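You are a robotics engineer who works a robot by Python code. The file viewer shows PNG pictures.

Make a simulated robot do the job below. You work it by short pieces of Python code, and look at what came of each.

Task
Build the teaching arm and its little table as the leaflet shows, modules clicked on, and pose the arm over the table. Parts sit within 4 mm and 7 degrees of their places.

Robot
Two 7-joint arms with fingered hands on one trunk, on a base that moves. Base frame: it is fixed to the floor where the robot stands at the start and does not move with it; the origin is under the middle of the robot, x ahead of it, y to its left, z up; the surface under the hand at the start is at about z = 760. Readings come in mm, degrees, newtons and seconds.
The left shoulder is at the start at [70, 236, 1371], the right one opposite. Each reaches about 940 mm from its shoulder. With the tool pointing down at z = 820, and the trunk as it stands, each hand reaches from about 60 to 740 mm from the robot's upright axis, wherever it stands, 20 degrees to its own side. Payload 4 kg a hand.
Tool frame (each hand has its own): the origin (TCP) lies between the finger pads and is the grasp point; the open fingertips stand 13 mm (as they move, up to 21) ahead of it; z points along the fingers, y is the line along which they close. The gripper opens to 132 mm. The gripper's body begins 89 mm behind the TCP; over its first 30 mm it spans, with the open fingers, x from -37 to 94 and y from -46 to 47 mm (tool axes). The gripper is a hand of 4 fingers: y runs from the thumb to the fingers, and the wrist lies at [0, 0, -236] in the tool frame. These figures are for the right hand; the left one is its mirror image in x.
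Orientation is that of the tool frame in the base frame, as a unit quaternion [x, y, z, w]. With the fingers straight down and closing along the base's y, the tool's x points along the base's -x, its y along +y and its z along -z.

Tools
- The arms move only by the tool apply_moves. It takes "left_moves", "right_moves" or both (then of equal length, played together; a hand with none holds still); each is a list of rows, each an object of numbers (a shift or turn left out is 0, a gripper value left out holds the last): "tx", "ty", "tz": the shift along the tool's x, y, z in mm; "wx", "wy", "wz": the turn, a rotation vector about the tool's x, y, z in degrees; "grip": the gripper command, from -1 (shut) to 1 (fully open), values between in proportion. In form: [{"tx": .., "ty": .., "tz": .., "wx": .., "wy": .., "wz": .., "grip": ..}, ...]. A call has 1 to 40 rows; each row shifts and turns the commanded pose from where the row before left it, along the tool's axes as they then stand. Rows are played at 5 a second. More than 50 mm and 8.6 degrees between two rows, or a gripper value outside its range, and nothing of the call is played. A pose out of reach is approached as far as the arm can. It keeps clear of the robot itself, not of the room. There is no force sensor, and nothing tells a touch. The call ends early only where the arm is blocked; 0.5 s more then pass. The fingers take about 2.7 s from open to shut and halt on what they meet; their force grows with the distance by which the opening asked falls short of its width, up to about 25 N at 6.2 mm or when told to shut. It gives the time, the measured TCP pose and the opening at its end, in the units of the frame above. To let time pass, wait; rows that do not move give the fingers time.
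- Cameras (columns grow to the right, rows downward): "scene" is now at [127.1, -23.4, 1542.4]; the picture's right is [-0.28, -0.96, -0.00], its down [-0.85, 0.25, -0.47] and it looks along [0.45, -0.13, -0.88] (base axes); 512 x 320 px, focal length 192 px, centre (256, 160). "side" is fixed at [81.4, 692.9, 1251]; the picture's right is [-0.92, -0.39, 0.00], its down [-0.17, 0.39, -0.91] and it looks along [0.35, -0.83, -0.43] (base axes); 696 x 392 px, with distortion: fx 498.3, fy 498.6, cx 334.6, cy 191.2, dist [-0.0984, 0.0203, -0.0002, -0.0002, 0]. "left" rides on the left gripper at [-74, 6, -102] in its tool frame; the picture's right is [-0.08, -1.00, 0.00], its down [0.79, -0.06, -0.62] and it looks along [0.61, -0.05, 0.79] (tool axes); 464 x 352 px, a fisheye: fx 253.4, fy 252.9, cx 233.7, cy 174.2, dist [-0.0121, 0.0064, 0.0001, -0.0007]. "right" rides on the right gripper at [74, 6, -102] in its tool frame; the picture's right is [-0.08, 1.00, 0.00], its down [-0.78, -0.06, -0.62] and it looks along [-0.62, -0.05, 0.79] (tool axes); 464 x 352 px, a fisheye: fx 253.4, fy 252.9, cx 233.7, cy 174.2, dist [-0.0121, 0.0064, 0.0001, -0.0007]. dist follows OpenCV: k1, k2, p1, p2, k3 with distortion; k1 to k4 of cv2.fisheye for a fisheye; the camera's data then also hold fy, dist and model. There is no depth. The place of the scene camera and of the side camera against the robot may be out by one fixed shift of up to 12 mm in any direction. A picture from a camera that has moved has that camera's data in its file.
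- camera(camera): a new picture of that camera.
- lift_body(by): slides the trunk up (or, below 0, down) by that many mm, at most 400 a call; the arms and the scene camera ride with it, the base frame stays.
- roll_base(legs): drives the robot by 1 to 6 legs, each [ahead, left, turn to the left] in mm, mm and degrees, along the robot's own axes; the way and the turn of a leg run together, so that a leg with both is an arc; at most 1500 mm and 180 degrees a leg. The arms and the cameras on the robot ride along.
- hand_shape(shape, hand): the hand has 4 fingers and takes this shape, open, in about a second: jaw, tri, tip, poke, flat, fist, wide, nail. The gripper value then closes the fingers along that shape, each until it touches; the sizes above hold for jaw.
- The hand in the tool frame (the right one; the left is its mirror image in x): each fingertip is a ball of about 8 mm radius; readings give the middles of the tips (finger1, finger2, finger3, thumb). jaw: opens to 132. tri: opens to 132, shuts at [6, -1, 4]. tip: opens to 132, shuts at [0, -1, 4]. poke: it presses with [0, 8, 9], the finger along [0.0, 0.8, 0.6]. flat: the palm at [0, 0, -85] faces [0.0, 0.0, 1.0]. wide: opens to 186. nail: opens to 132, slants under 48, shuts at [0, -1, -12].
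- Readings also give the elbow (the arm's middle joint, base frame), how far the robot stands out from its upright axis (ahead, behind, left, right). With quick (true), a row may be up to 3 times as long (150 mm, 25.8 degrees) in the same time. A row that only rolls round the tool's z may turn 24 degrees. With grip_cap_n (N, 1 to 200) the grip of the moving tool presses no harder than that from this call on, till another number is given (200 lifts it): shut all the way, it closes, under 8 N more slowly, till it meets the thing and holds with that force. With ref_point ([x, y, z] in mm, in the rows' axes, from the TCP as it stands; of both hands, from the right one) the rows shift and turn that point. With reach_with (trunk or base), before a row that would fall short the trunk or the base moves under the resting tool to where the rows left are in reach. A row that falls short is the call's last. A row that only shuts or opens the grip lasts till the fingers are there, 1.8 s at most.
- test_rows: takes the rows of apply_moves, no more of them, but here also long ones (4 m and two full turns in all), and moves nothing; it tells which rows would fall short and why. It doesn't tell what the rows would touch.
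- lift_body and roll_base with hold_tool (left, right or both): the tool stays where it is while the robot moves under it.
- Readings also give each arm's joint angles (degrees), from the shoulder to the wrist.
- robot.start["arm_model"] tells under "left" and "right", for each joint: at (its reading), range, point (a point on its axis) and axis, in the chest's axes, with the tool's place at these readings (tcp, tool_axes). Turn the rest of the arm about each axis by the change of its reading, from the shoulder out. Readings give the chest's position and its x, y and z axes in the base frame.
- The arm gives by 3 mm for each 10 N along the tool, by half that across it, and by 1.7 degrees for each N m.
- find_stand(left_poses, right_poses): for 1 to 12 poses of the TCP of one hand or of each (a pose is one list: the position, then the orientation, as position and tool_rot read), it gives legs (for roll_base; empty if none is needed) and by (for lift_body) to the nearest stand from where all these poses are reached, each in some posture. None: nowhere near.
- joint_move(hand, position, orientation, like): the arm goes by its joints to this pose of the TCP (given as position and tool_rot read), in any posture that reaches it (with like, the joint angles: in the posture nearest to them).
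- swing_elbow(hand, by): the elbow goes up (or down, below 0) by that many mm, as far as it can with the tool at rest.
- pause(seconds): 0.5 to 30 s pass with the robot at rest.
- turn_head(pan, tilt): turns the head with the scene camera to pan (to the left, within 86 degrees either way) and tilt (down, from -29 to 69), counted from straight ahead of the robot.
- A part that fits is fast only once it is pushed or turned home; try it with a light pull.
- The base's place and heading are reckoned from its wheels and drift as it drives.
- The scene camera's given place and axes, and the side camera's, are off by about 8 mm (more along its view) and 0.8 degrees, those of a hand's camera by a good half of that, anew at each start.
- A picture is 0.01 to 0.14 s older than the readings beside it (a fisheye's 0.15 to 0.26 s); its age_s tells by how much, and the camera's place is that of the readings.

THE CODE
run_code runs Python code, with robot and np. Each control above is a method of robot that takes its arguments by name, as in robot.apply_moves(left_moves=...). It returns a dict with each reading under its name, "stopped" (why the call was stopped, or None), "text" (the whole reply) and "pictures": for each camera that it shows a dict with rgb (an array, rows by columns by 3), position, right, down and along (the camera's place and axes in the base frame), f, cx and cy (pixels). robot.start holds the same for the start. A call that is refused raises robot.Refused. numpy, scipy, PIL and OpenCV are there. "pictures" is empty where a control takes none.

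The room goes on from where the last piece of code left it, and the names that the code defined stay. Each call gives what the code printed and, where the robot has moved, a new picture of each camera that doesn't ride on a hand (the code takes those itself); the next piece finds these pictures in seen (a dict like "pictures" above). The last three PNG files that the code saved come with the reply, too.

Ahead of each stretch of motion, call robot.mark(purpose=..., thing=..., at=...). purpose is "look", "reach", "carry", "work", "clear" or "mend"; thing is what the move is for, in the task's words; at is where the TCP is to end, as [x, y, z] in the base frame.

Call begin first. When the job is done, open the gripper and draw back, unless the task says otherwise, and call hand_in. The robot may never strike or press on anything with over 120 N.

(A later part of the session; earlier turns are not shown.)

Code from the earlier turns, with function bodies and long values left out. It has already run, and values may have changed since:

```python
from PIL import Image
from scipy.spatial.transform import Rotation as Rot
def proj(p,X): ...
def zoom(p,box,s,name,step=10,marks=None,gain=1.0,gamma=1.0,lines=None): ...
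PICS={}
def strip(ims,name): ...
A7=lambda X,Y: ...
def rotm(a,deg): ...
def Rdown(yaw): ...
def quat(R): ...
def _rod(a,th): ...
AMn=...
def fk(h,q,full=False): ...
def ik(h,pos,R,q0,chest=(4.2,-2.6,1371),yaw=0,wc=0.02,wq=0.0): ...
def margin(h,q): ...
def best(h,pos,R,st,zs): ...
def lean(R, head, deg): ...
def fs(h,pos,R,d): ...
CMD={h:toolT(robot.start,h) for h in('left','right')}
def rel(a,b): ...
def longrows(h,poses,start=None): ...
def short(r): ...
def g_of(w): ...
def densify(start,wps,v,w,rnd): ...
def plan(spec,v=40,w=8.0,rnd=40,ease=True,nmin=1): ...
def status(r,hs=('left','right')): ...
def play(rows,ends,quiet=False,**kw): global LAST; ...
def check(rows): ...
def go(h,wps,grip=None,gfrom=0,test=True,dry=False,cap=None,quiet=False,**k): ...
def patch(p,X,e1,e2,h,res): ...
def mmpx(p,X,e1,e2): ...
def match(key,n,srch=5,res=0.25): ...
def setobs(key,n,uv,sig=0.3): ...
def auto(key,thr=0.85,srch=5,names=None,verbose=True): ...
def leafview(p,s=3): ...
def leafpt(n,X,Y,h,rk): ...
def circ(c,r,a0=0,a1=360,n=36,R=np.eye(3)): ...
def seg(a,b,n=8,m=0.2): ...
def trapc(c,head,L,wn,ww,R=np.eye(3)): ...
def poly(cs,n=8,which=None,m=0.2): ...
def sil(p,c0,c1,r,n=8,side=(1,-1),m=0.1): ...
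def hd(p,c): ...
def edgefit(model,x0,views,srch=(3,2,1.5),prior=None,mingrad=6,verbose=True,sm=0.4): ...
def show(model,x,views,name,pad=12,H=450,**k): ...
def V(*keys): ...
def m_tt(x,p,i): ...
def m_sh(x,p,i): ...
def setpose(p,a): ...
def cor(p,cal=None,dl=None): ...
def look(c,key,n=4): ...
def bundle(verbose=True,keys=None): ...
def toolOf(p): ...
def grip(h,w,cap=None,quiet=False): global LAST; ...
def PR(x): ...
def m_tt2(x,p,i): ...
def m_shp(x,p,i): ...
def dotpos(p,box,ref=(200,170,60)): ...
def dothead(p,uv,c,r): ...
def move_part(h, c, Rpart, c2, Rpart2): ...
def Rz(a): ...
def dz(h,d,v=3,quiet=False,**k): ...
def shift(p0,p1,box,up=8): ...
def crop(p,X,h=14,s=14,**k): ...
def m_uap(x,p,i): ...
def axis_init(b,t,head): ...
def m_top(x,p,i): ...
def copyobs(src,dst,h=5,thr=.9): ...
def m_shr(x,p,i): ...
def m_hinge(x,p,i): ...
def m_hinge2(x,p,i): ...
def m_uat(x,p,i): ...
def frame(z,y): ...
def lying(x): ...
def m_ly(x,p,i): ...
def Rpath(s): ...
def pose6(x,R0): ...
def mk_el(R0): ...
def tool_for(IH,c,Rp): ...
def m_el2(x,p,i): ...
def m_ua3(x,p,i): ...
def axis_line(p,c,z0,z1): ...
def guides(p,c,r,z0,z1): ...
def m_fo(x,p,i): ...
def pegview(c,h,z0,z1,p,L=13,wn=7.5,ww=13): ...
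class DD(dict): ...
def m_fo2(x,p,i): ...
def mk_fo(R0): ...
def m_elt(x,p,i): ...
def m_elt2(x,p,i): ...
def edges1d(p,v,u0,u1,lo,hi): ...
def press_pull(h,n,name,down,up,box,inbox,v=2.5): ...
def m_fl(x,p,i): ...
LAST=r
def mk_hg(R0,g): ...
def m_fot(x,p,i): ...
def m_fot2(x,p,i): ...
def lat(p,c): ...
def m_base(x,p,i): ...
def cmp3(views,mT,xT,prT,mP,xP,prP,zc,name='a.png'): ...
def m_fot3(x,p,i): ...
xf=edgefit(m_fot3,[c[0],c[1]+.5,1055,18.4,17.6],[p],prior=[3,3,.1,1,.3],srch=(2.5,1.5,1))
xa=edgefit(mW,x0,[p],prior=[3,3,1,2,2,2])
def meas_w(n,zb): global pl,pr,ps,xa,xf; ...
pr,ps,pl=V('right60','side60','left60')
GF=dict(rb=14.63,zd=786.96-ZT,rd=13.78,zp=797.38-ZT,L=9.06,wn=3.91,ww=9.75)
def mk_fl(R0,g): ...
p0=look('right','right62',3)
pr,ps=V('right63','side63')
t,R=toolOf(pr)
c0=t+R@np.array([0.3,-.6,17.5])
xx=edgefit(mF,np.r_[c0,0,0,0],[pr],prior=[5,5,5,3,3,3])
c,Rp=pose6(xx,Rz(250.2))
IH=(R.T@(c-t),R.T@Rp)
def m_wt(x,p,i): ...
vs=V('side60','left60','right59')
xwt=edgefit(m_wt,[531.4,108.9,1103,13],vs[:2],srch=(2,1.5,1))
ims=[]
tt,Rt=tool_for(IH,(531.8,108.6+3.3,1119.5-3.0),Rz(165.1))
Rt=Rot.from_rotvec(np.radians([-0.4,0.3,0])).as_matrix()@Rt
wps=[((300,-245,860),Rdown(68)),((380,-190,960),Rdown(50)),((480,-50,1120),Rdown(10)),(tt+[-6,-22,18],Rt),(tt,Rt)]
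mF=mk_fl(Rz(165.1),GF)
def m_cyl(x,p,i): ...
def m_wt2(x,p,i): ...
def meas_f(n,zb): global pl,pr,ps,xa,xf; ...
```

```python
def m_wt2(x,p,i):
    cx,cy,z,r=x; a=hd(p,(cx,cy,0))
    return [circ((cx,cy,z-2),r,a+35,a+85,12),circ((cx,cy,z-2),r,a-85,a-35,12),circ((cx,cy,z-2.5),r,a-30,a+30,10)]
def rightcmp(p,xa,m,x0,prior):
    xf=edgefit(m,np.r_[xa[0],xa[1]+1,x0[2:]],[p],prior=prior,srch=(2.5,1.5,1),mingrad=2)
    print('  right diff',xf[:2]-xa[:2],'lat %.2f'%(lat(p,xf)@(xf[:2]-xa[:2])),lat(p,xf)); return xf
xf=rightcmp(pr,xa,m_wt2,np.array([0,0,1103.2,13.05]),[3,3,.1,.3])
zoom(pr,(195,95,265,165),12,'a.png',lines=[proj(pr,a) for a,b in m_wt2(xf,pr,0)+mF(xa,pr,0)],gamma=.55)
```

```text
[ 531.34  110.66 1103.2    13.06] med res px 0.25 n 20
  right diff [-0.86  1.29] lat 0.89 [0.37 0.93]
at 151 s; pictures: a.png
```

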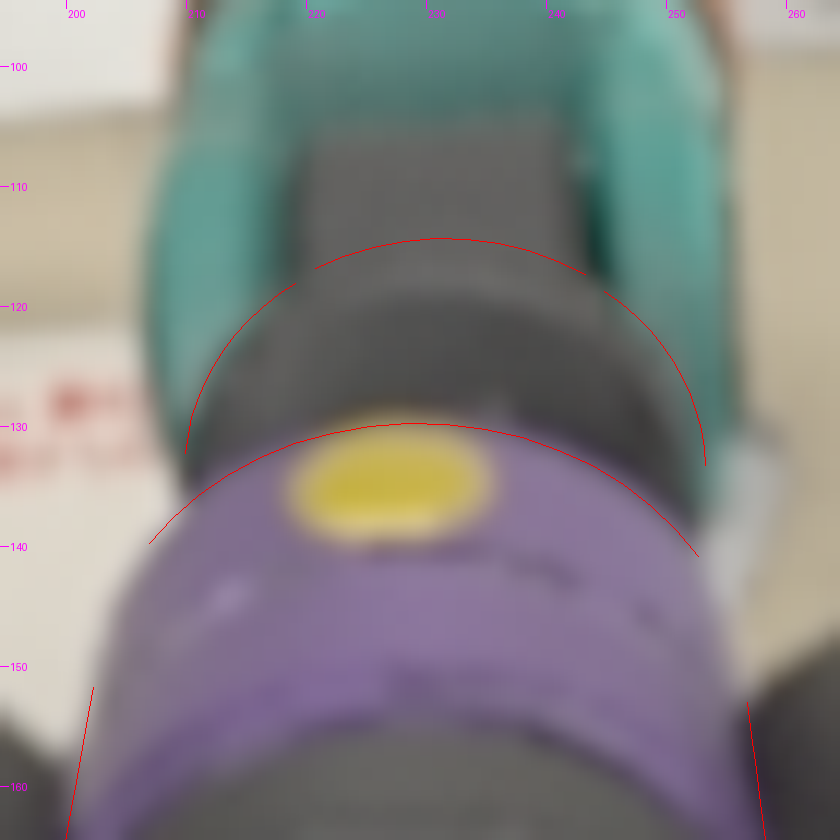

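```python
t,R=CMD['right']; r=go('right',[(t+[-0.2,1.1,-4.3],R)],v=4,ease=False,test=False)
meas_f(65,1114.7)
xf=rightcmp(pr,xa,m_wt2,np.array([0,0,1103.2,13.05]),[3,3,.1,.3])
zoom(pr,(195,95,265,165),8,'b.png',lines=[proj(pr,a) for a,b in m_wt2(xf,pr,0)+mF(xa,pr,0)],gamma=.55)
```

```text
right pos [ 533.1  112.2 1131.9] err [ 2.03 -1.59  2.9 ] [ 0.28 -0.2  -0.21] w 27.3 q [ 110.   -7. -105.  101.  -69.   17.  123.]
t 151.6 chest [143.5, 3.3, 1421.6] stopped None
[ 533.35  110.38 1114.89   -1.18    0.52   -0.4 ] med res px 0.21 n 50
IH part [ 532.71  110.76 1115.13] [-0.23  0.13 -0.31]
[ 531.79  108.56 1103.22   13.07] med res px 0.10 n 24
[ 532.36  109.36 1114.11   14.62] med res px 0.21 n 21
   side lat [0.79 0.62] target-part -0.94 [-0.57 -0.8 ]
[ 531.34  108.87 1103.21   13.06] med res px 0.11 n 24
[ 533.06  108.61 1114.35   14.62] med res px 0.19 n 18
   left lat [ 0.95 -0.32] target-part -1.71 [-1.72  0.26]
[ 532.83  110.79 1103.2    13.05] med res px 0.11 n 18
  right diff [-0.51  0.42] lat 0.19 [0.38 0.93]
at 152 s; pictures: scene, side, a.png, b.png
```

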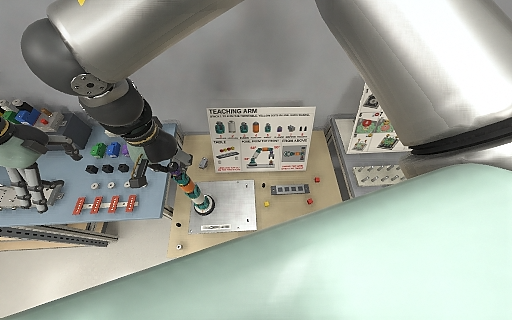

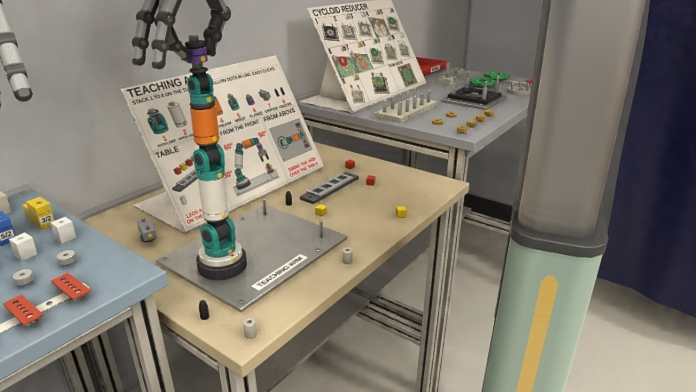

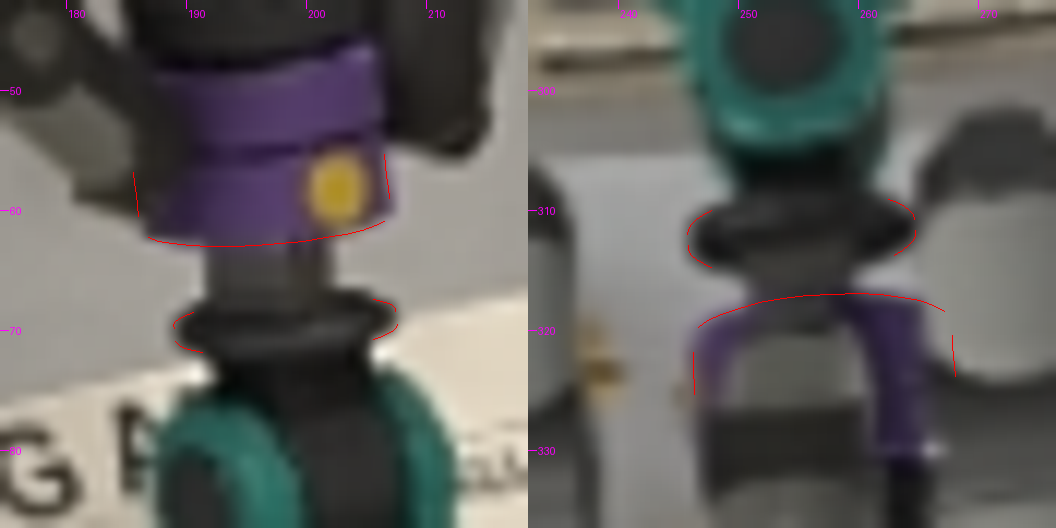

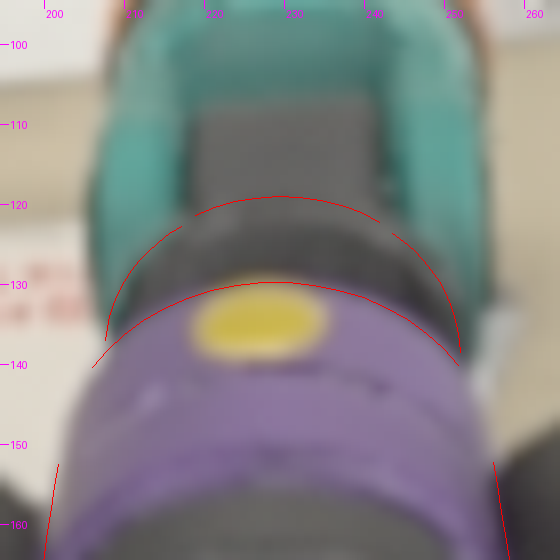

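```python
t,R=CMD['right']; r=go('right',[(t+[-1.2,0.3,-0.3],R)],v=4,ease=False,test=False)
meas_f(66,1114.0)
xf=rightcmp(pr,xa,m_wt2,np.array([0,0,1103.2,13.05]),[3,3,.1,.3])
zoom(pr,(195,95,265,165),8,'b.png',lines=[proj(pr,a) for a,b in m_wt2(xf,pr,0)+mF(xa,pr,0)],gamma=.55)
```

```text
right pos [ 530.3  110.1 1132.8] err [ 0.43 -3.99  4.1 ] [ 0.28 -0.2  -0.21] w 27.3 q [ 110.   -7. -105.  101.  -69.   17.  124.]
t 152.8 chest [143.5, 3.2, 1421.6] stopped None
[ 531.55  109.63 1115.24   -0.63    0.53   -0.32] med res px 0.21 n 57
IH part [ 530.83  109.91 1115.59] [-0.08  0.12 -0.21]
[ 531.77  108.61 1103.22   13.07] med res px 0.10 n 24
[ 530.76  108.07 1114.3    14.62] med res px 0.15 n 22
   side lat [0.79 0.62] target-part 1.13 [1.01 0.54]
[ 530.91  108.59 1103.23   12.69] med res px 0.12 n 24
[ 531.62  108.46 1114.46   14.58] med res px 0.10 n 16
   left lat [ 0.95 -0.32] target-part -0.71 [-0.71  0.13]
[ 532.05  110.72 1103.2    13.01] med res px 0.17 n 17
  right diff [0.5  1.09] lat 1.20 [0.36 0.93]
at 153 s; pictures: scene, side, a.png, b.png
```

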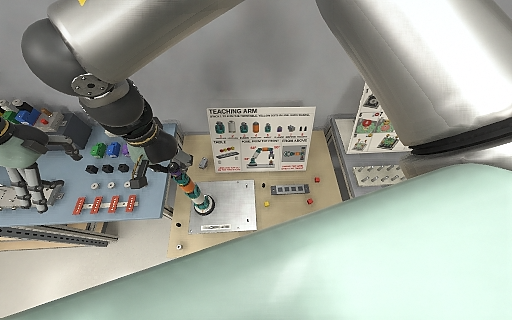

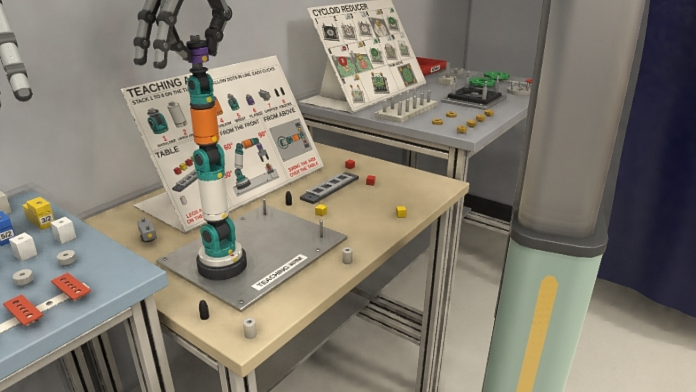

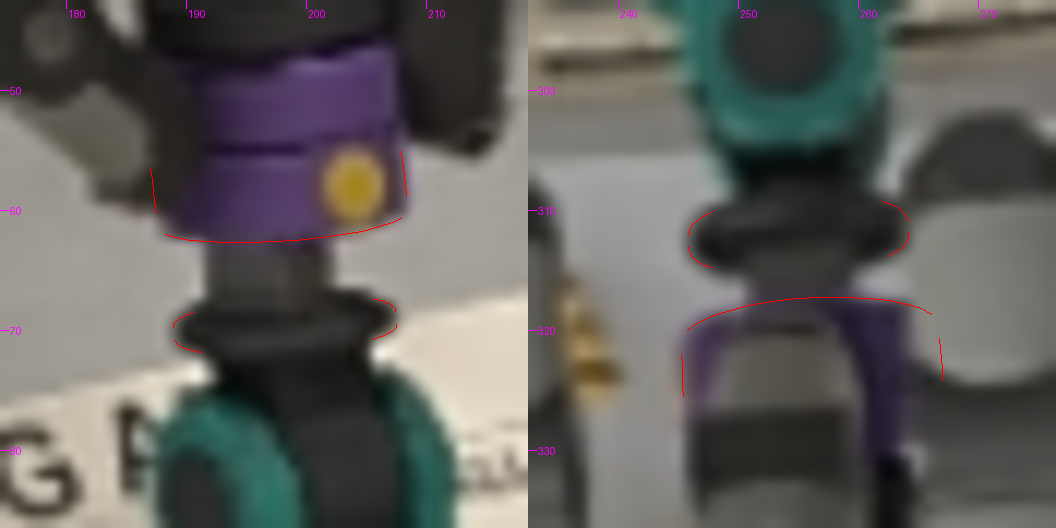

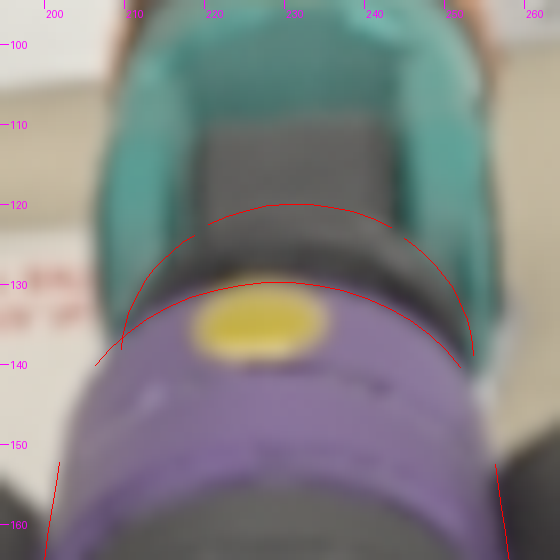

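```python
t,R=CMD['right']; s0=ps; p0=pr
r=go('right',[(t+[0.55,0.7,-0.7],R),(t+[0.55,0.7,-5.5],R)],v=1.5,rnd=0.3,ease=False,test=False)
pr=look('right','right67',4); ps=look('side','side67',6)
print('part',shift(s0,ps,(191,46,209,59)),'in hand',shift(p0,pr,(205,140,255,205)),'wrist',shift(s0,ps,(186,75,215,100)))
strip([zoom(pr,(190,70,280,230),4,None,gamma=.7),crop(ps,(531,109,1110),25,12)],'a.png')
```

```text
right pos [ 531.   112.4 1129.1] err [ 0.58 -2.39  5.9 ] [ 0.27 -0.32 -0.21] w 28.9 q [ 110.   -7. -105.  101.  -69.   16.  124.]
t 154.0 chest [143.8, 2.8, 1421.7] stopped None
part (array([-0.25,  1.12]), 0.926) in hand (array([-2.38,  3.25]), 0.949) wrist (array([0., 0.]), 0.994)
at 154 s; pictures: scene, side, a.png
```

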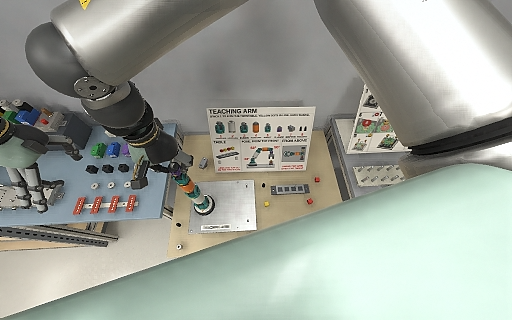

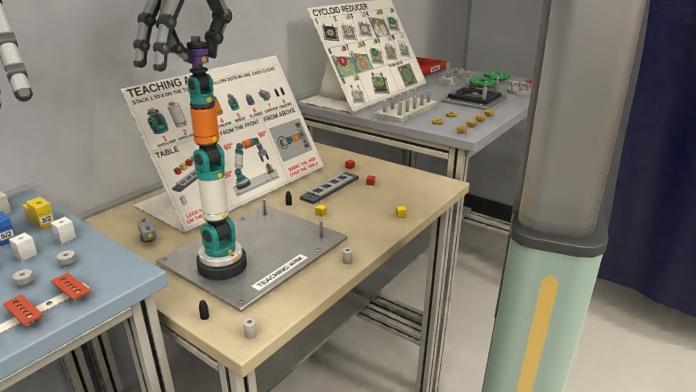

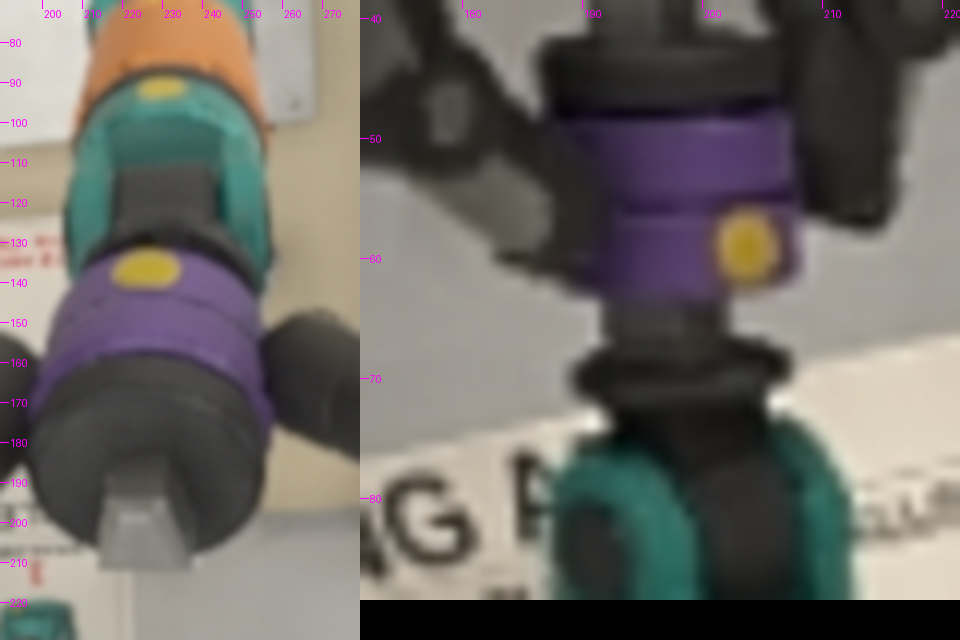

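```python
def meas_f(n,zb):
    global pr,ps,pl,xa,xf
    pr=look('right','right%d'%n,6); ps=look('side','side%d'%n,8); pl=look('left','left%d'%n,8)
    copyobs('left44','left%d'%n); auto('right%d'%n,verbose=False); bundle(False)
    pr,ps,pl=V('right%d'%n,'side%d'%n,'left%d'%n)
    p=pr; t,R=toolOf(p); c=t+R@IH[0]; Rp=R@IH[1]
    x0=np.r_[c,np.degrees(Rot.from_matrix(Rp@Rz(165.1).T).as_rotvec())]
    xa=edgefit(mF,x0,[p],prior=[3,3,3,3,3,2],srch=(5,3,2,1.5)); print('IH part',c,x0[3:])
    cmp3((ps,pl),m_wt,xwt,[2,2,.3,.3],m_cyl,[531.8,108.6,zb,14.6],[3,3,3,.3],1108)
    xf=rightcmp(pr,xa,m_wt3,np.array([0,0,1103.2,16.66]),[3,3,.1,.3])
    zoom(pr,(185,75,275,220),6,'b.png',lines=[proj(pr,a) for a,b in m_wt3(xf,pr,0)+mF(xa,pr,0)],gamma=.55)
def m_wt3(x,p,i):
    cx,cy,z,r=x; a=hd(p,(cx,cy,0))
    return [circ((cx,cy,z-47),r,a-55,a+55,20),circ((cx,cy,z-2),13.05,a+40,a+62,6),circ((cx,cy,z-2),13.05,a-62,a-40,6)]
meas_f(68,1112.6)
```

```text
[ 532.24  110.16 1114.19    0.08   -3.46   -0.42] med res px 0.21 n 51
IH part [ 531.46  110.52 1111.59] [-0.1  -0.01 -0.3 ]
[ 531.68  108.71 1103.2    13.07] med res px 0.10 n 24
[ 531.29  108.07 1112.94   14.59] med res px 0.18 n 22
   side lat [0.79 0.62] target-part 0.70 [0.39 0.64]
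[ 531.2   109.34 1103.2    13.02] med res px 0.15 n 24
[ 532.04  108.14 1113.32   14.56] med res px 0.13 n 18
   left lat [ 0.95 -0.32] target-part -1.18 [-0.84  1.2 ]
[ 531.75  111.71 1103.2    16.76] med res px 0.20 n 29
  right diff [-0.49  1.55] lat 1.27 [0.36 0.93]
at 154 s; pictures: a.png, b.png
```

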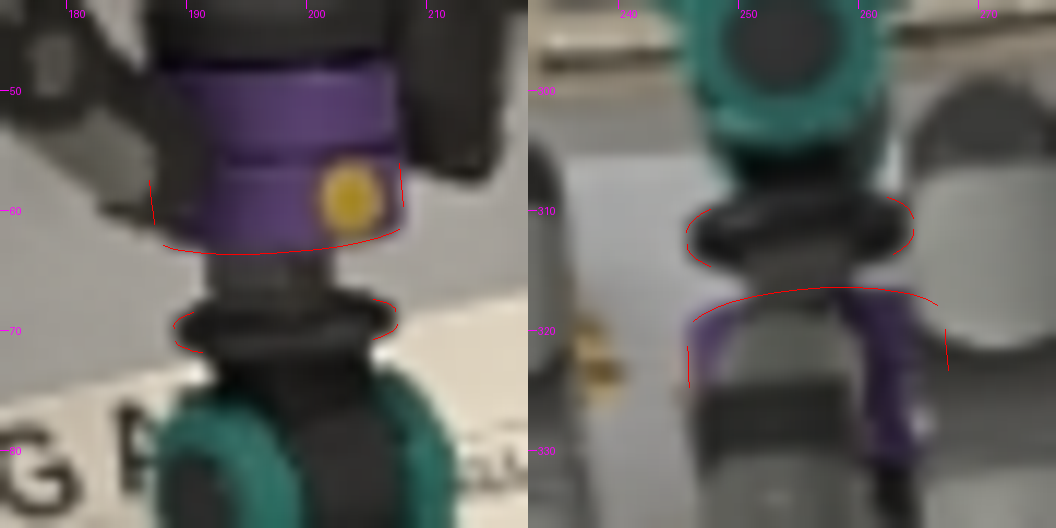

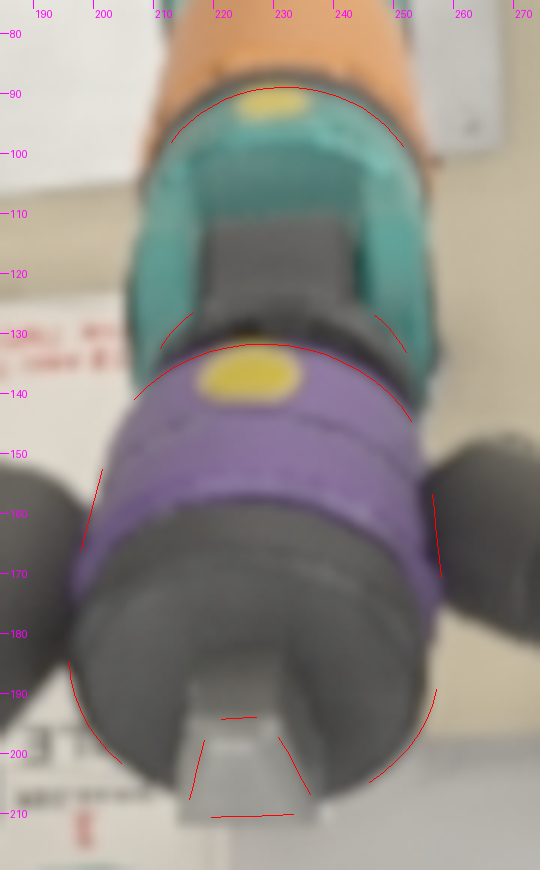

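```python
t,R=CMD['right']
robot.mark(purpose='mend',thing='flange stands on the peg tip: lift and re-centre',at=[float(t[0]),float(t[1]+1),float(t[2]+7)])
r=go('right',[(t+[0,0,4],R),(t+[-0.3,0.6,7.0],R)],v=4,rnd=0.5,ease=False,test=False)
meas_f(69,1116.5)
print('in hand vs 66',shift(PICS['right66'],PICS['right69'],(215,180,245,212)),shift(PICS['right66'],PICS['right69'],(212,128,245,145)))
```

```text
right pos [ 529.9  112.  1133. ] err [-0.22 -3.39  2.8 ] [ 0.28 -0.2  -0.21] w 27.4 q [ 110.   -7. -105.  101.  -69.   17.  124.]
t 154.9 chest [144.2, 3.0, 1421.6] stopped None
[ 531.39  111.44 1118.54    0.84   -3.55   -0.13] med res px 0.26 n 60
IH part [ 530.59  111.36 1116.14] [-0.13  0.05 -0.21]
[ 531.77  108.63 1103.22   13.07] med res px 0.10 n 24
[ 531.6   108.62 1115.87   14.63] med res px 0.11 n 22
   side lat [0.79 0.62] target-part 0.13 [0.16 0.01]
[ 530.77  108.63 1103.22   12.89] med res px 0.17 n 24
[ 531.95  108.57 1116.12   14.58] med res px 0.09 n 17
   left lat [ 0.95 -0.32] target-part -1.13 [-1.17  0.06]
[ 531.24  111.68 1103.2    16.84] med res px 0.10 n 32
  right diff [-0.15  0.24] lat 0.17 [0.37 0.93]
in hand vs 66 (array([-1.5 ,  2.12]), 0.985) (array([-0.38,  1.38]), 0.975)
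at 155 s; pictures: scene, side, a.png, b.png
```

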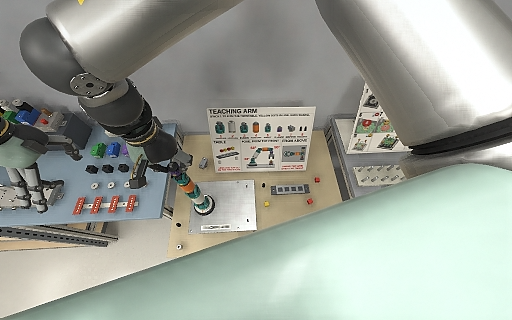

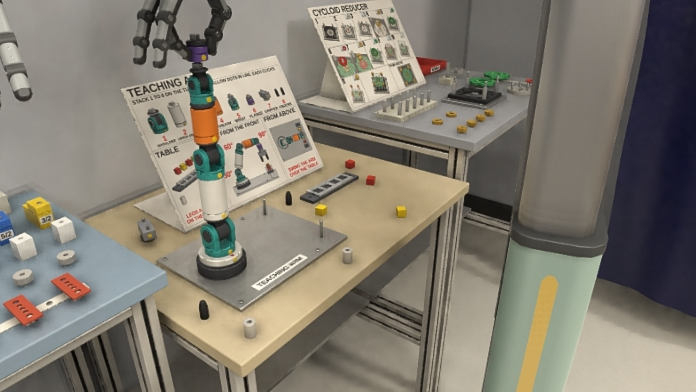

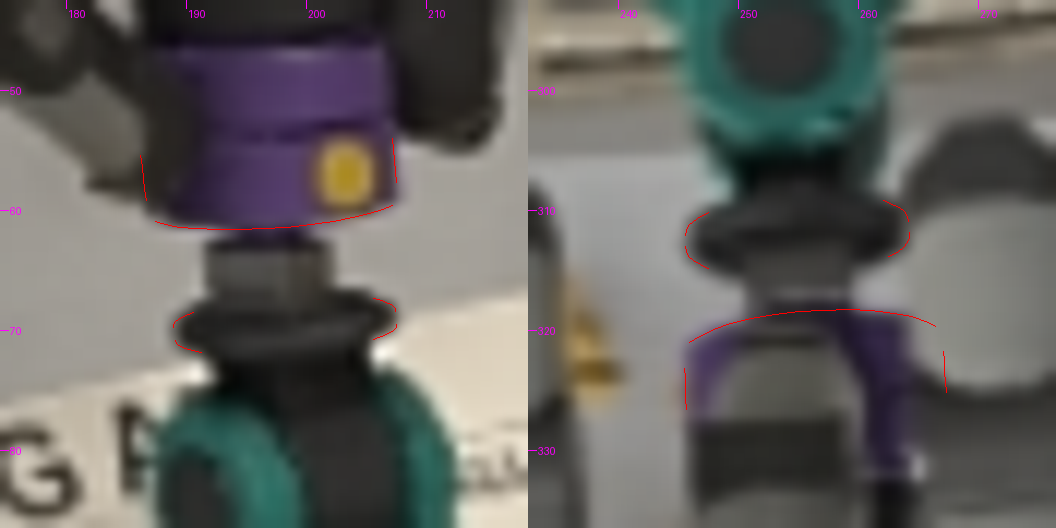

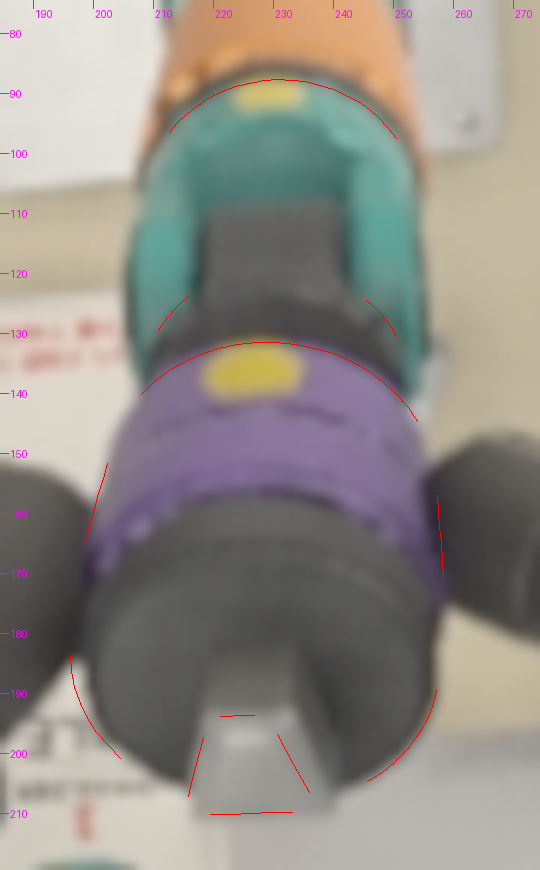

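```python
def rowsfor(h,poses):
    a=CMD[h]; o=[]
    for b in poses: o.append(rel(a,b)); a=b
    return {h:o},{h:a}
def wiggle_down(h,first,total,n=12,rad=0.9,c=(0,0),per=6,a0=90,quiet=False):
    t,R=CMD[h]; t=t+[c[0],c[1],0]; P=[(t+[0,0,-first],R)]
    for i in range(n):
        a=np.radians(a0)+2*np.pi*i/per; rr=rad*min(1,(i+1.5)/3)
        P.append((t+[rr*np.cos(a),rr*np.sin(a),-first-(total-first)*(i+1)/n],R))
    P.append((t+[0,0,-total],R))
    return play(*rowsfor(h,P),quiet=quiet)
t,R=CMD['right']; s0=ps; p0=pr
robot.mark(purpose='carry',thing='flange onto the wrist peg',at=[float(t[0]),float(t[1]),float(t[2]-7)])
r=wiggle_down('right',2.3,6.3,n=12,c=(0,0.3))
pr=look('right','right70',4); ps=look('side','side70',6)
print('part',shift(s0,ps,(191,45,209,58)),'in hand',shift(p0,pr,(205,140,255,205)),'wrist',shift(s0,ps,(186,75,215,100)))
strip([zoom(pr,(190,70,280,230),4,None,gamma=.7),crop(ps,(531,109,1110),25,12)],'a.png')
```

```text
right pos [ 530.1  112.6 1127.8] err [-0.02 -3.09  3.9 ] [ 0.28 -0.2  -0.21] w 26.9 q [ 110.   -7. -105.  101.  -69.   16.  123.]
t 157.8 chest [144.3, 3.0, 1421.6] stopped None
part (array([0.12, 4.  ]), 0.918) in hand (array([ 0.12, -0.62]), 0.968) wrist (array([0., 0.]), 0.994)
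at 158 s; pictures: scene, side, a.png
```

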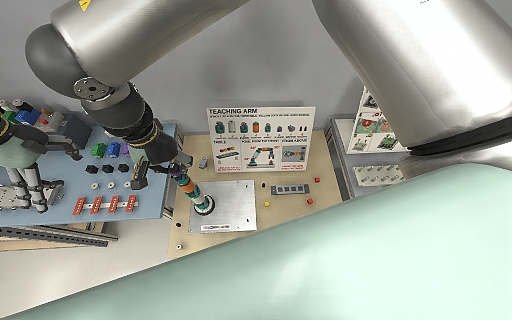

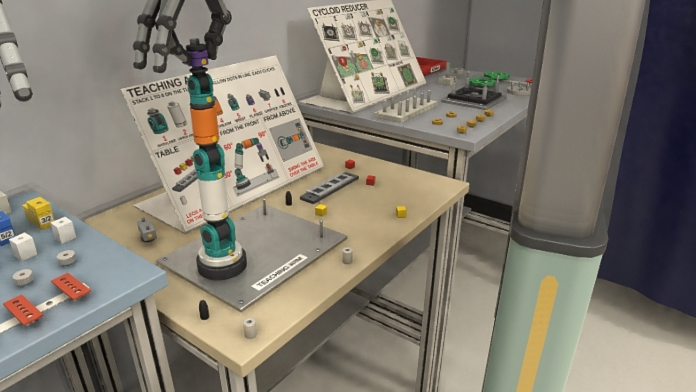

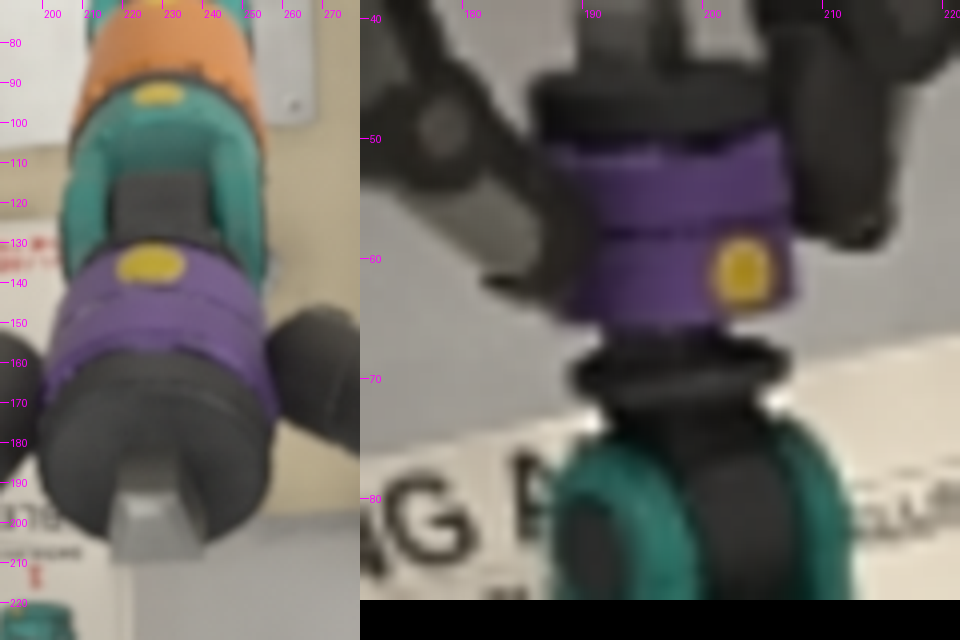

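```python
S,P=press_pull('right',71,'flange',12.3,10.0,(191,53,209,66),(205,140,255,205))
strip([crop(s,(531,109,1110),25,9) for s in S],'a.png')
for p in S: xw=edgefit(m_cyl,[531.7,108.6,1104 if p is not S[0] else 1109.5,14.6],[p],prior=[.3,.3,2,.3],srch=(2,1.5,1))
```

```text
right pos [ 529.4  112.1 1118.2] err [-0.72 -3.59  6.6 ] [ 0.27 -0.32 -0.21] w 28.6 q [ 109.   -7. -106.  101.  -68.   15.  123.]
t 159.3 chest [143.4, 2.8, 1421.7] stopped None
press: part (array([0.88, 4.  ]), 0.862) in hand (array([1.25, 3.88]), 0.939)
right pos [ 530.7  112.4 1123.6] err [ 0.58 -3.29  2.  ] [ 0.28 -0.2  -0.21] w 25.8 q [ 109.   -7. -106.  101.  -69.   15.  124.]
t 160.4 chest [144.7, 4.3, 1422.4] stopped None
pull: part (array([-0.12, -0.12]), 0.977) in hand (array([-0.38, -2.88]), 0.953)
[ 531.75  108.63 1109.88   14.6 ] med res px 0.12 n 21
[ 531.68  108.59 1103.85   14.62] med res px 0.14 n 20
[ 531.71  108.6  1104.09   14.6 ] med res px 0.15 n 18
at 160 s; pictures: scene, side, a.png
```

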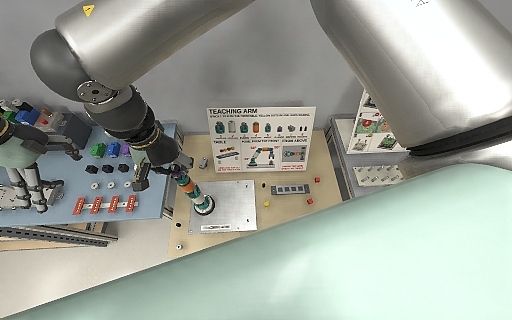

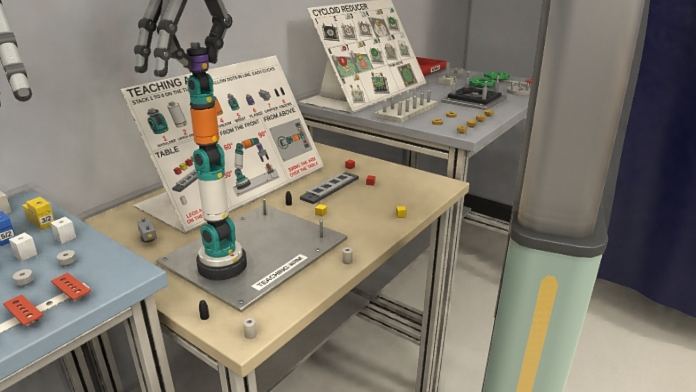

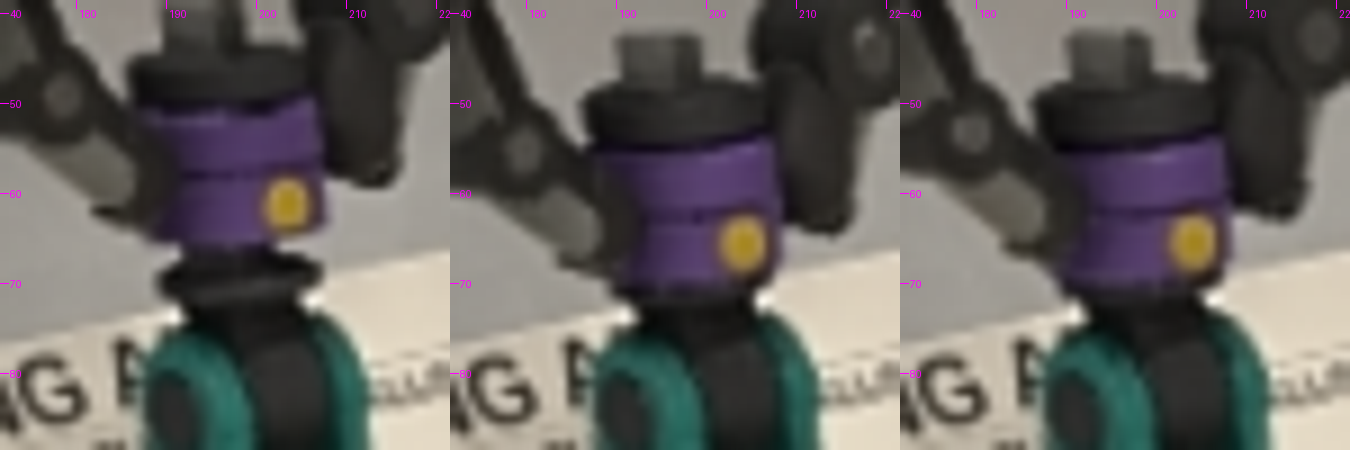

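```python
chest=tuple(LAST['chest position']); print(chest, LAST['left_elbow'] if 'left_elbow' in LAST else [k for k in LAST])
qL=np.array(LAST['left_joint angles']); qR=np.array(LAST['right_joint angles'])
RLp=lean(Rdown(55),235,5); RLq=lean(Rdown(75.1),255.1,5)
for nm,p,R in [('hover',(735,93,880),RLp),('pick',(724.5,78,784),RLp),('mid',(680,200,1100),lean(Rdown(65),245,5)),('place',(531.7,108.6,1170),RLq),('f1 pick',(486,227,778),Rdown(30)),('f1 place -15',(514,113,1195),Rdown(-15)),('f1 place 165',(514,113,1195),Rdown(165)),('f1 place 75',(514,113,1195),Rdown(75))]:
    q,ep,er=ik('left',p,R,qL,chest); print(nm,np.round(q),round(ep,1),round(er,1),'margin',round(margin('left',q)))
for nm,p,R in [('f2 pick',(544,-156,778),Rdown(38)),('f2 place',(549,104,1195),Rdown(-15)),('f2 place front',(514,113,1195),Rdown(-15))]:
    q,ep,er=ik('right',p,R,qR,chest); print(nm,np.round(q),round(ep,1),round(er,1),'margin',round(margin('right',q)))
print(AMn['left']['rg'].T,AMn['right']['rg'].T)
strip([crop(V('side60')[0],(724.5,78,778),20,14),crop(V('side60')[0],(486,227,775),20,14),crop(V('right47')[0],(544,-156,775),20,14,gamma=.6)],'a.png')
```

```text
(144.7, 4.3, 1422.4) [383.4, 510.8, 1542.5]
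hover [  74.    8. -109.   50.  -63.    6.  -81.] 0.0 0.0 margin 21
pick [  63.   -6. -125.   23.  -51.   20.  -82.] 0.3 0.1 margin 17
mid [ 109.   35. -120.   98.  -66.   17.  -53.] 0.0 0.0 margin 18
place [ 121.   32. -114.  130.  -63.   17.   -8.] 0.0 0.0 margin 14
f1 pick [  44.   45.  -93.   98.  -55.  -36. -108.] 0.0 0.0 margin 29
f1 place -15 [ 128.   28. -115.  133.  -63.   21.  -92.] 0.1 0.0 margin 11
f1 place 165 [ 128.   28. -115.  133.  -64.   21.   88.] 0.1 0.0 margin 11
f1 place 75 [ 128.   28. -115.  133.  -63.   21.   -2.] 0.1 0.0 margin 11
f2 pick [ 51.  33. -96.  87. -58. -31.   9.] 0.0 0.0 margin 26
f2 place [ 123.   -5. -109.  101.  -61.   28.  123.] 0.0 0.0 margin 18
f2 place front [ 124.   -6. -106.  106.  -61.   27.  129.] 0.0 0.0 margin 17
[[ -66.  -23. -147.    2.  -84. -115. -172.]
 [ 170.  147.  147.  144.   84.  115.  172.]] [[ -66.  -23. -147.    2.  -84. -115. -172.]
 [ 170.  147.  147.  144.   84.  115.  172.]]
at 160 s; pictures: a.png
```

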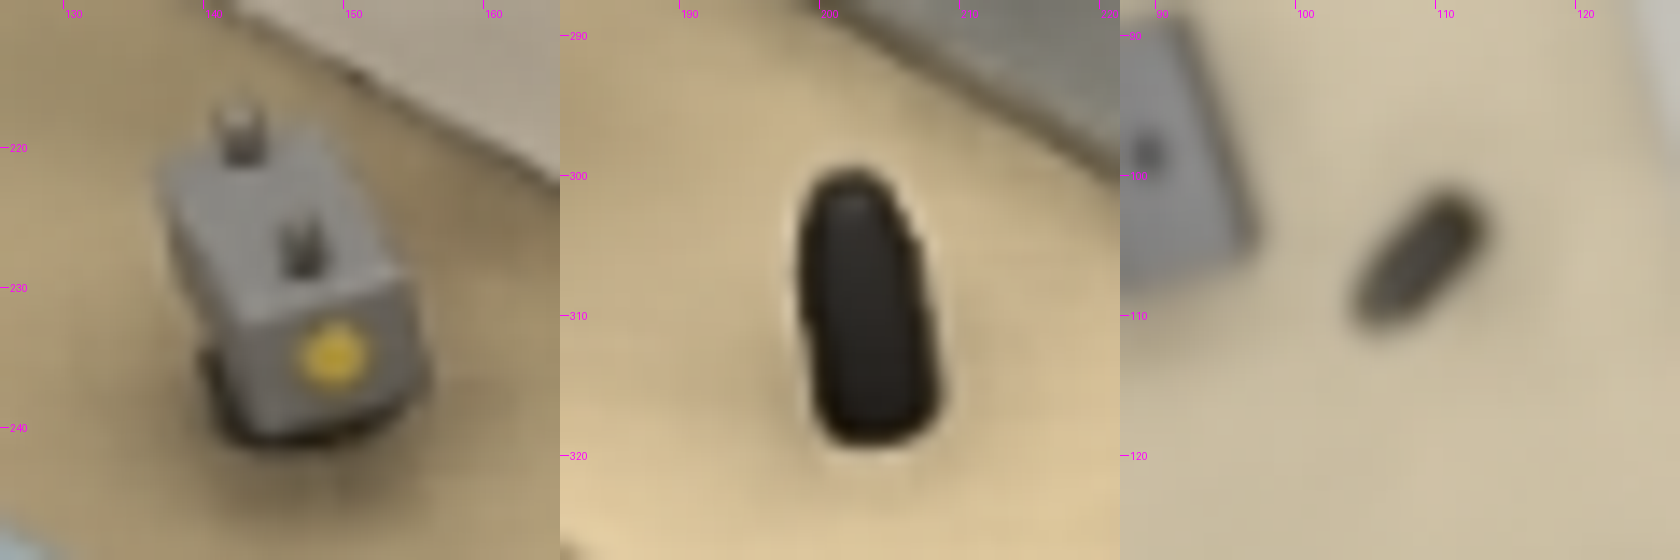

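```python
def armpts(h,q,chest):
    T,RR,pts,axs=fk(h,q,True); c=np.array(chest); return pts[1]+c,pts[3]+c,pts[5]+c,T+c
def segd(a,b,P):
    d=b-a; s=np.clip(((P-a)@d)/(d@d),0,1); return np.linalg.norm(P-(a+s[:,None]*d),axis=1).min()
STK=np.array([[531.5,108.7,z] for z in np.arange(800,1143,3.)])
S_,E_,W_,T_=armpts('left',qL,chest); print(S_,E_,W_,T_,LAST['left_elbow'])
def swivels(h,p,R,chest,q0):
    S_,E_,W_,T_=armpts(h,q0,chest); a=np.linalg.norm(E_-S_); b=np.linalg.norm(W_-E_); W=np.array(p)-236*R[:,2]
    d=W-S_; D=np.linalg.norm(d); d/=D; x=(a*a-b*b+D*D)/(2*D); r=np.sqrt(max(a*a-x*x,0))
    up=np.array([0,0,1.])-d*d[2]; up/=np.linalg.norm(up); out=np.cross(up,d)*(1 if h=='left' else -1)
    print('a,b,D,r',a,b,D,r)
    for s in (0,30,60,90,120):
        E=S_+x*d+r*(np.cos(np.radians(s))*up+np.sin(np.radians(s))*out); print('  swivel',s,E,'clear',round(segd(E,W,STK)),round(segd(S_,E,STK)))
for ch in (chest,np.array(chest)+[0,0,35],np.array(chest)+[0,0,-50],np.array(chest)+[40,0,0]):
    print(ch); swivels('left',(724.5,78,784),RLp,ch,qL)
q,ep,er=ik('left',(724.5,78,784),RLp,qL,chest); print(armpts('left',q,chest))
for k in PICS:
    rd=PICS[k].get('rd')
    if rd and k.startswith('left') and 'left_elbow' in rd: print(k,np.round(PICS[k]['position']),rd['left_elbow'],rd['chest position'],np.round(rd['left_joint angles']))
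```

```text
[ 210.   241.7 1422.6] [ 382.64  518.87 1544.89] [ 611.35  375.77 1369.95] [ 612.82  373.81 1133.55] [383.4, 510.8, 1542.5]
(144.7, 4.3, 1422.4)
a,b,D,r 348.68539253201266 321.54809924245353 679.2393645219099 0.0
  swivel 0 [ 483.52  165.38 1212.9 ] clear 46 103
  swivel 30 [ 483.52  165.38 1212.9 ] clear 46 103
  swivel 60 [ 483.52  165.38 1212.9 ] clear 46 103
  swivel 90 [ 483.52  165.38 1212.9 ] clear 46 103
  swivel 120 [ 483.52  165.38 1212.9 ] clear 46 103
[ 144.7    4.3 1457.4]
a,b,D,r 348.68539253201266 321.54809924245353 700.5968622513082 0.0
  swivel 0 [ 482.9   165.55 1230.23] clear 51 116
  swivel 30 [ 482.9   165.55 1230.23] clear 51 116
  swivel 60 [ 482.9   165.55 1230.23] clear 51 116
  swivel 90 [ 482.9   165.55 1230.23] clear 51 116
  swivel 120 [ 482.9   165.55 1230.23] clear 51 116
[ 144.7    4.3 1372.4]
a,b,D,r 348.68539253201266 321.54809924245353 650.7813226543693 80.08108540940029
  swivel 0 [ 526.35  153.43 1255.5 ] clear 77 122
  swivel 30 [ 531.5   193.56 1246.49] clear 90 135
  swivel 60 [ 524.04  226.08 1221.88] clear 98 142
  swivel 90 [ 505.97  242.26 1188.26] clear 99 144
  swivel 120 [ 482.14  237.77 1154.64] clear 88 139
[ 184.7    4.3 1422.4]
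a,b,D,r 348.68539253201266 321.54809924245353 648.7389418325434 84.11466908412315
  swivel 0 [ 553.74  149.98 1278.  ] clear 99 144
  swivel 30 [ 559.19  192.27 1269.17] clear 110 155
  swivel 60 [ 549.76  227.27 1245.06] clear 113 158
  swivel 90 [ 527.97  245.62 1212.13] clear 109 154
  swivel 120 [ 499.67  242.4  1179.2 ] clear 97 142
(array([ 210. ,  241.7, 1422.6]), array([ 507.89,  176.99, 1253.32]), array([ 735.57,   95.16, 1019.68]), array([724.24,  78.09, 784.17]))
left0 [ 560.   12. 1174.] [402.7, 269.7, 1470.3] [4.2, -2.6, 1371.0] [ 108.   11. -110.  100.  -70.   15.  -91.]
left1 [ 550.  450. 1183.] [265.7, 511.7, 1454.8] [5.1, 0.7, 1371.7] [ 118.   57. -126.  100.  -76.   13.  -80.]
left7 [ 552.  451. 1181.] [265.8, 511.6, 1456.1] [8.1, 3.7, 1372.5] [ 118.   57. -126.  101.  -76.   13.  -79.]
left11 [ 551.  450. 1182.] [265.3, 511.7, 1453.7] [5.2, 2.0, 1369.7] [ 118.   57. -126.  101.  -76.   13.  -79.]
left12 [ 551.  450. 1182.] [265.3, 511.7, 1453.7] [5.2, 2.0, 1369.7] [ 118.   57. -126.  101.  -76.   13.  -79.]
left13 [ 551.  450. 1182.] [265.2, 510.8, 1458.3] [5.6, 2.5, 1371.4] [ 118.   57. -126.  101.  -76.   13.  -79.]
left14 [ 551.  450. 1182.] [255.5, 510.2, 1414.3] [4.8, 2.3, 1303.5] [ 125.   56. -124.  100.  -83.   18.  -81.]
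left15 [ 551.  450. 1182.] [257.0, 507.2, 1414.9] [4.9, 2.9, 1300.4] [ 126.   56. -124.  100.  -84.   18.  -81.]
left18 [ 551.  449. 1182.] [258.1, 505.7, 1413.1] [3.1, 0.6, 1299.7] [ 126.   56. -124.   99.  -83.   19.  -81.]
left21 [ 551.  450. 1182.] [255.7, 510.9, 1413.0] [5.1, 2.0, 1303.1] [ 126.   56. -124.  100.  -83.   18.  -81.]
left27 [ 551.  450. 1182.] [253.6, 506.5, 1411.6] [5.1, -0.5, 1300.3] [ 126.   56. -124.  100.  -83.   19.  -81.]
left28 [ 551.  450. 1182.] [253.6, 506.5, 1411.6] [5.3, -0.3, 1300.3] [ 126.   56. -124.  100.  -83.   19.  -81.]
left32 [ 551.  450. 1183.] [259.4, 507.1, 1411.3] [3.6, 1.4, 1300.4] [ 125.   56. -123.   99.  -84.   18.  -81.]
left33 [ 691.  450. 1133.] [397.2, 510.1, 1361.7] [144.3, 0.9, 1250.9] [ 125.   56. -123.   99.  -84.   18.  -81.]
left34 [834. 160. 972.] [554.9, 231.5, 1263.6] [144.9, -1.0, 1249.5] [  95.    4. -121.   45.  -64.   33.  -57.]
left35 [834. 142. 896.] [555.5, 194.0, 1204.9] [144.9, -1.3, 1249.5] [  86.   -3. -126.   34.  -58.   36.  -57.]
left36 [834. 145. 895.] [554.7, 196.2, 1205.1] [144.9, -1.2, 1249.5] [  86.   -3. -126.   34.  -58.   35.  -57.]
left37 [836. 150. 941.] [558.5, 214.6, 1239.4] [144.8, -1.2, 1249.5] [  91.    1. -123.   40.  -62.   34.  -57.]
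left38 [ 616.   71. 1159.] [456.3, 342.4, 1472.0] [143.2, -0.1, 1251.2] [ 134.   22. -117.  121.  -67.   40. -115.]
left39 [ 615.   68. 1141.] [467.2, 339.0, 1463.3] [143.0, -0.3, 1251.2] [ 132.   22. -118.  121.  -66.   37. -116.]
left40 [ 615.   70. 1133.] [471.9, 338.2, 1459.7] [143.1, -0.2, 1251.2] [ 131.   22. -118.  121.  -66.   36. -115.]
left41 [ 615.   70. 1133.] [471.9, 338.2, 1459.7] [143.1, -0.2, 1251.2] [ 131.   22. -118.  121.  -66.   36. -115.]
left42 [ 614.   70. 1131.] [470.2, 340.6, 1457.0] [142.7, 0.7, 1252.0] [ 131.   22. -119.  121.  -66.   35. -115.]
left43 [ 614.   70. 1131.] [471.5, 338.4, 1457.3] [143.8, 0.8, 1250.9] [ 131.   22. -118.  121.  -66.   36. -115.]
left44 [ 647.  438. 1229.] [385.9, 514.1, 1542.5] [144.7, 0.6, 1421.1] [ 132.   56. -143.  112.  -66.   14.  -69.]
left47 [ 645.  438. 1229.] [381.1, 511.2, 1544.3] [144.3, 2.7, 1421.9] [ 132.   56. -143.  112.  -66.   14.  -69.]
left48 [ 646.  439. 1229.] [381.1, 511.2, 1544.3] [144.5, 2.7, 1423.0] [ 132.   56. -143.  112.  -66.   14.  -69.]
left49 [ 646.  439. 1229.] [381.1, 511.2, 1544.3] [144.3, 2.7, 1423.0] [ 132.   56. -143.  112.  -66.   14.  -69.]
left50 [ 646.  439. 1229.] [381.1, 511.2, 1544.3] [144.4, 2.6, 1422.6] [ 131.   56. -143.  112.  -66.   14.  -69.]
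left51 [ 646.  440. 1229.] [382.0, 513.3, 1542.7] [145.0, 3.8, 1421.9] [ 132.   56. -143.  112.  -66.   14.  -69.]
left52 [ 646.  439. 1229.] [382.0, 513.3, 1542.7] [145.3, 3.1, 1423.2] [ 132.   56. -143.  112.  -66.   14.  -69.]
left53 [ 646.  439. 1229.] [383.2, 513.4, 1541.0] [145.4, 3.1, 1423.2] [ 132.   56. -143.  112.  -66.   14.  -69.]
left60 [ 646.  439. 1230.] [381.4, 513.7, 1542.5] [143.4, 1.0, 1420.7] [ 132.   56. -143.  112.  -66.   15.  -69.]
left64 [ 646.  439. 1230.] [382.0, 513.5, 1545.6] [145.7, 2.5, 1422.0] [ 132.   56. -143.  112.  -66.   14.  -69.]
left65 [ 645.  439. 1229.] [382.0, 513.5, 1545.6] [143.5, 3.3, 1421.6] [ 132.   56. -143.  112.  -66.   14.  -69.]
left66 [ 645.  439. 1229.] [382.0, 513.5, 1545.6] [143.5, 3.2, 1421.6] [ 132.   56. -143.  112.  -66.   14.  -69.]
left68 [ 645.  439. 1229.] [382.0, 513.5, 1545.6] [143.8, 2.8, 1421.7] [ 132.   56. -143.  112.  -66.   14.  -69.]
left69 [ 645.  439. 1229.] [382.0, 513.5, 1545.6] [144.2, 3.0, 1421.6] [ 132.   56. -143.  112.  -66.   14.  -69.]
at 160 s; pictures: none, as the robot has not moved
```

```python
t,R=CMD['right']
robot.mark(purpose='clear',thing='flange',at=[float(t[0]),float(t[1]),1170.])
grip('right',46,quiet=True)
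look('right','right74',4); look('left','left74',6)
wR=[((t[0],t[1]-2,1168),Rdown(-15)),((522,-70,1160),Rdown(0)),((535,-150,960),Rdown(30)),((544,-156,850),Rdown(38)),((544,-156,828),Rdown(38))]
wL=[((690,260,1080),lean(Rdown(58),238,5)),((742,120,950),RLp),((738,98,880),RLp)]
rows,ends=plan({'right':dict(wps=wR,grip=36,gfrom=.5),'left':dict(wps=wL,grip=76,gfrom=.1)},v=40,w=8,rnd=25)
print(len(rows['left']),check(rows))
robot.mark(purpose='reach',thing='gripper module (left hand), black finger (right hand)',at=[724.5,78.,784.])
r=play(rows,ends)
print(r['left_elbow'])
pl=look('left','left75',6); pr=look('right','right75',6); ps=look('side','side75',8)
Image.fromarray(np.asarray(pl['rgb'],np.uint8)).resize((928,704),Image.BICUBIC).save('a.png')
Image.fromarray(np.asarray(pr['rgb'],np.uint8)).resize((928,704),Image.BICUBIC).save('b.png')
```

```text
16 every row is in reach
right pos [ 546.1 -156.3  829.6] err [ 2.1 -0.3  1.6] [ 0.33 -0.25 -0.44] w 37.2 q [  75.   28. -125.  100.  -50.  -20.   30.]
left pos [738.3  96.8 879.5] err [ 0.3 -1.2 -0.5] [-0.1  -0.01  0.08] w 75.6 q [  82.    8. -127.   57.  -50.   17.  -68.]
t 166.2 chest [146.7, -0.3, 1421.3] stopped None
[554.3, 260.0, 1352.2]
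at 166 s; pictures: scene, side, a.png, b.png
```

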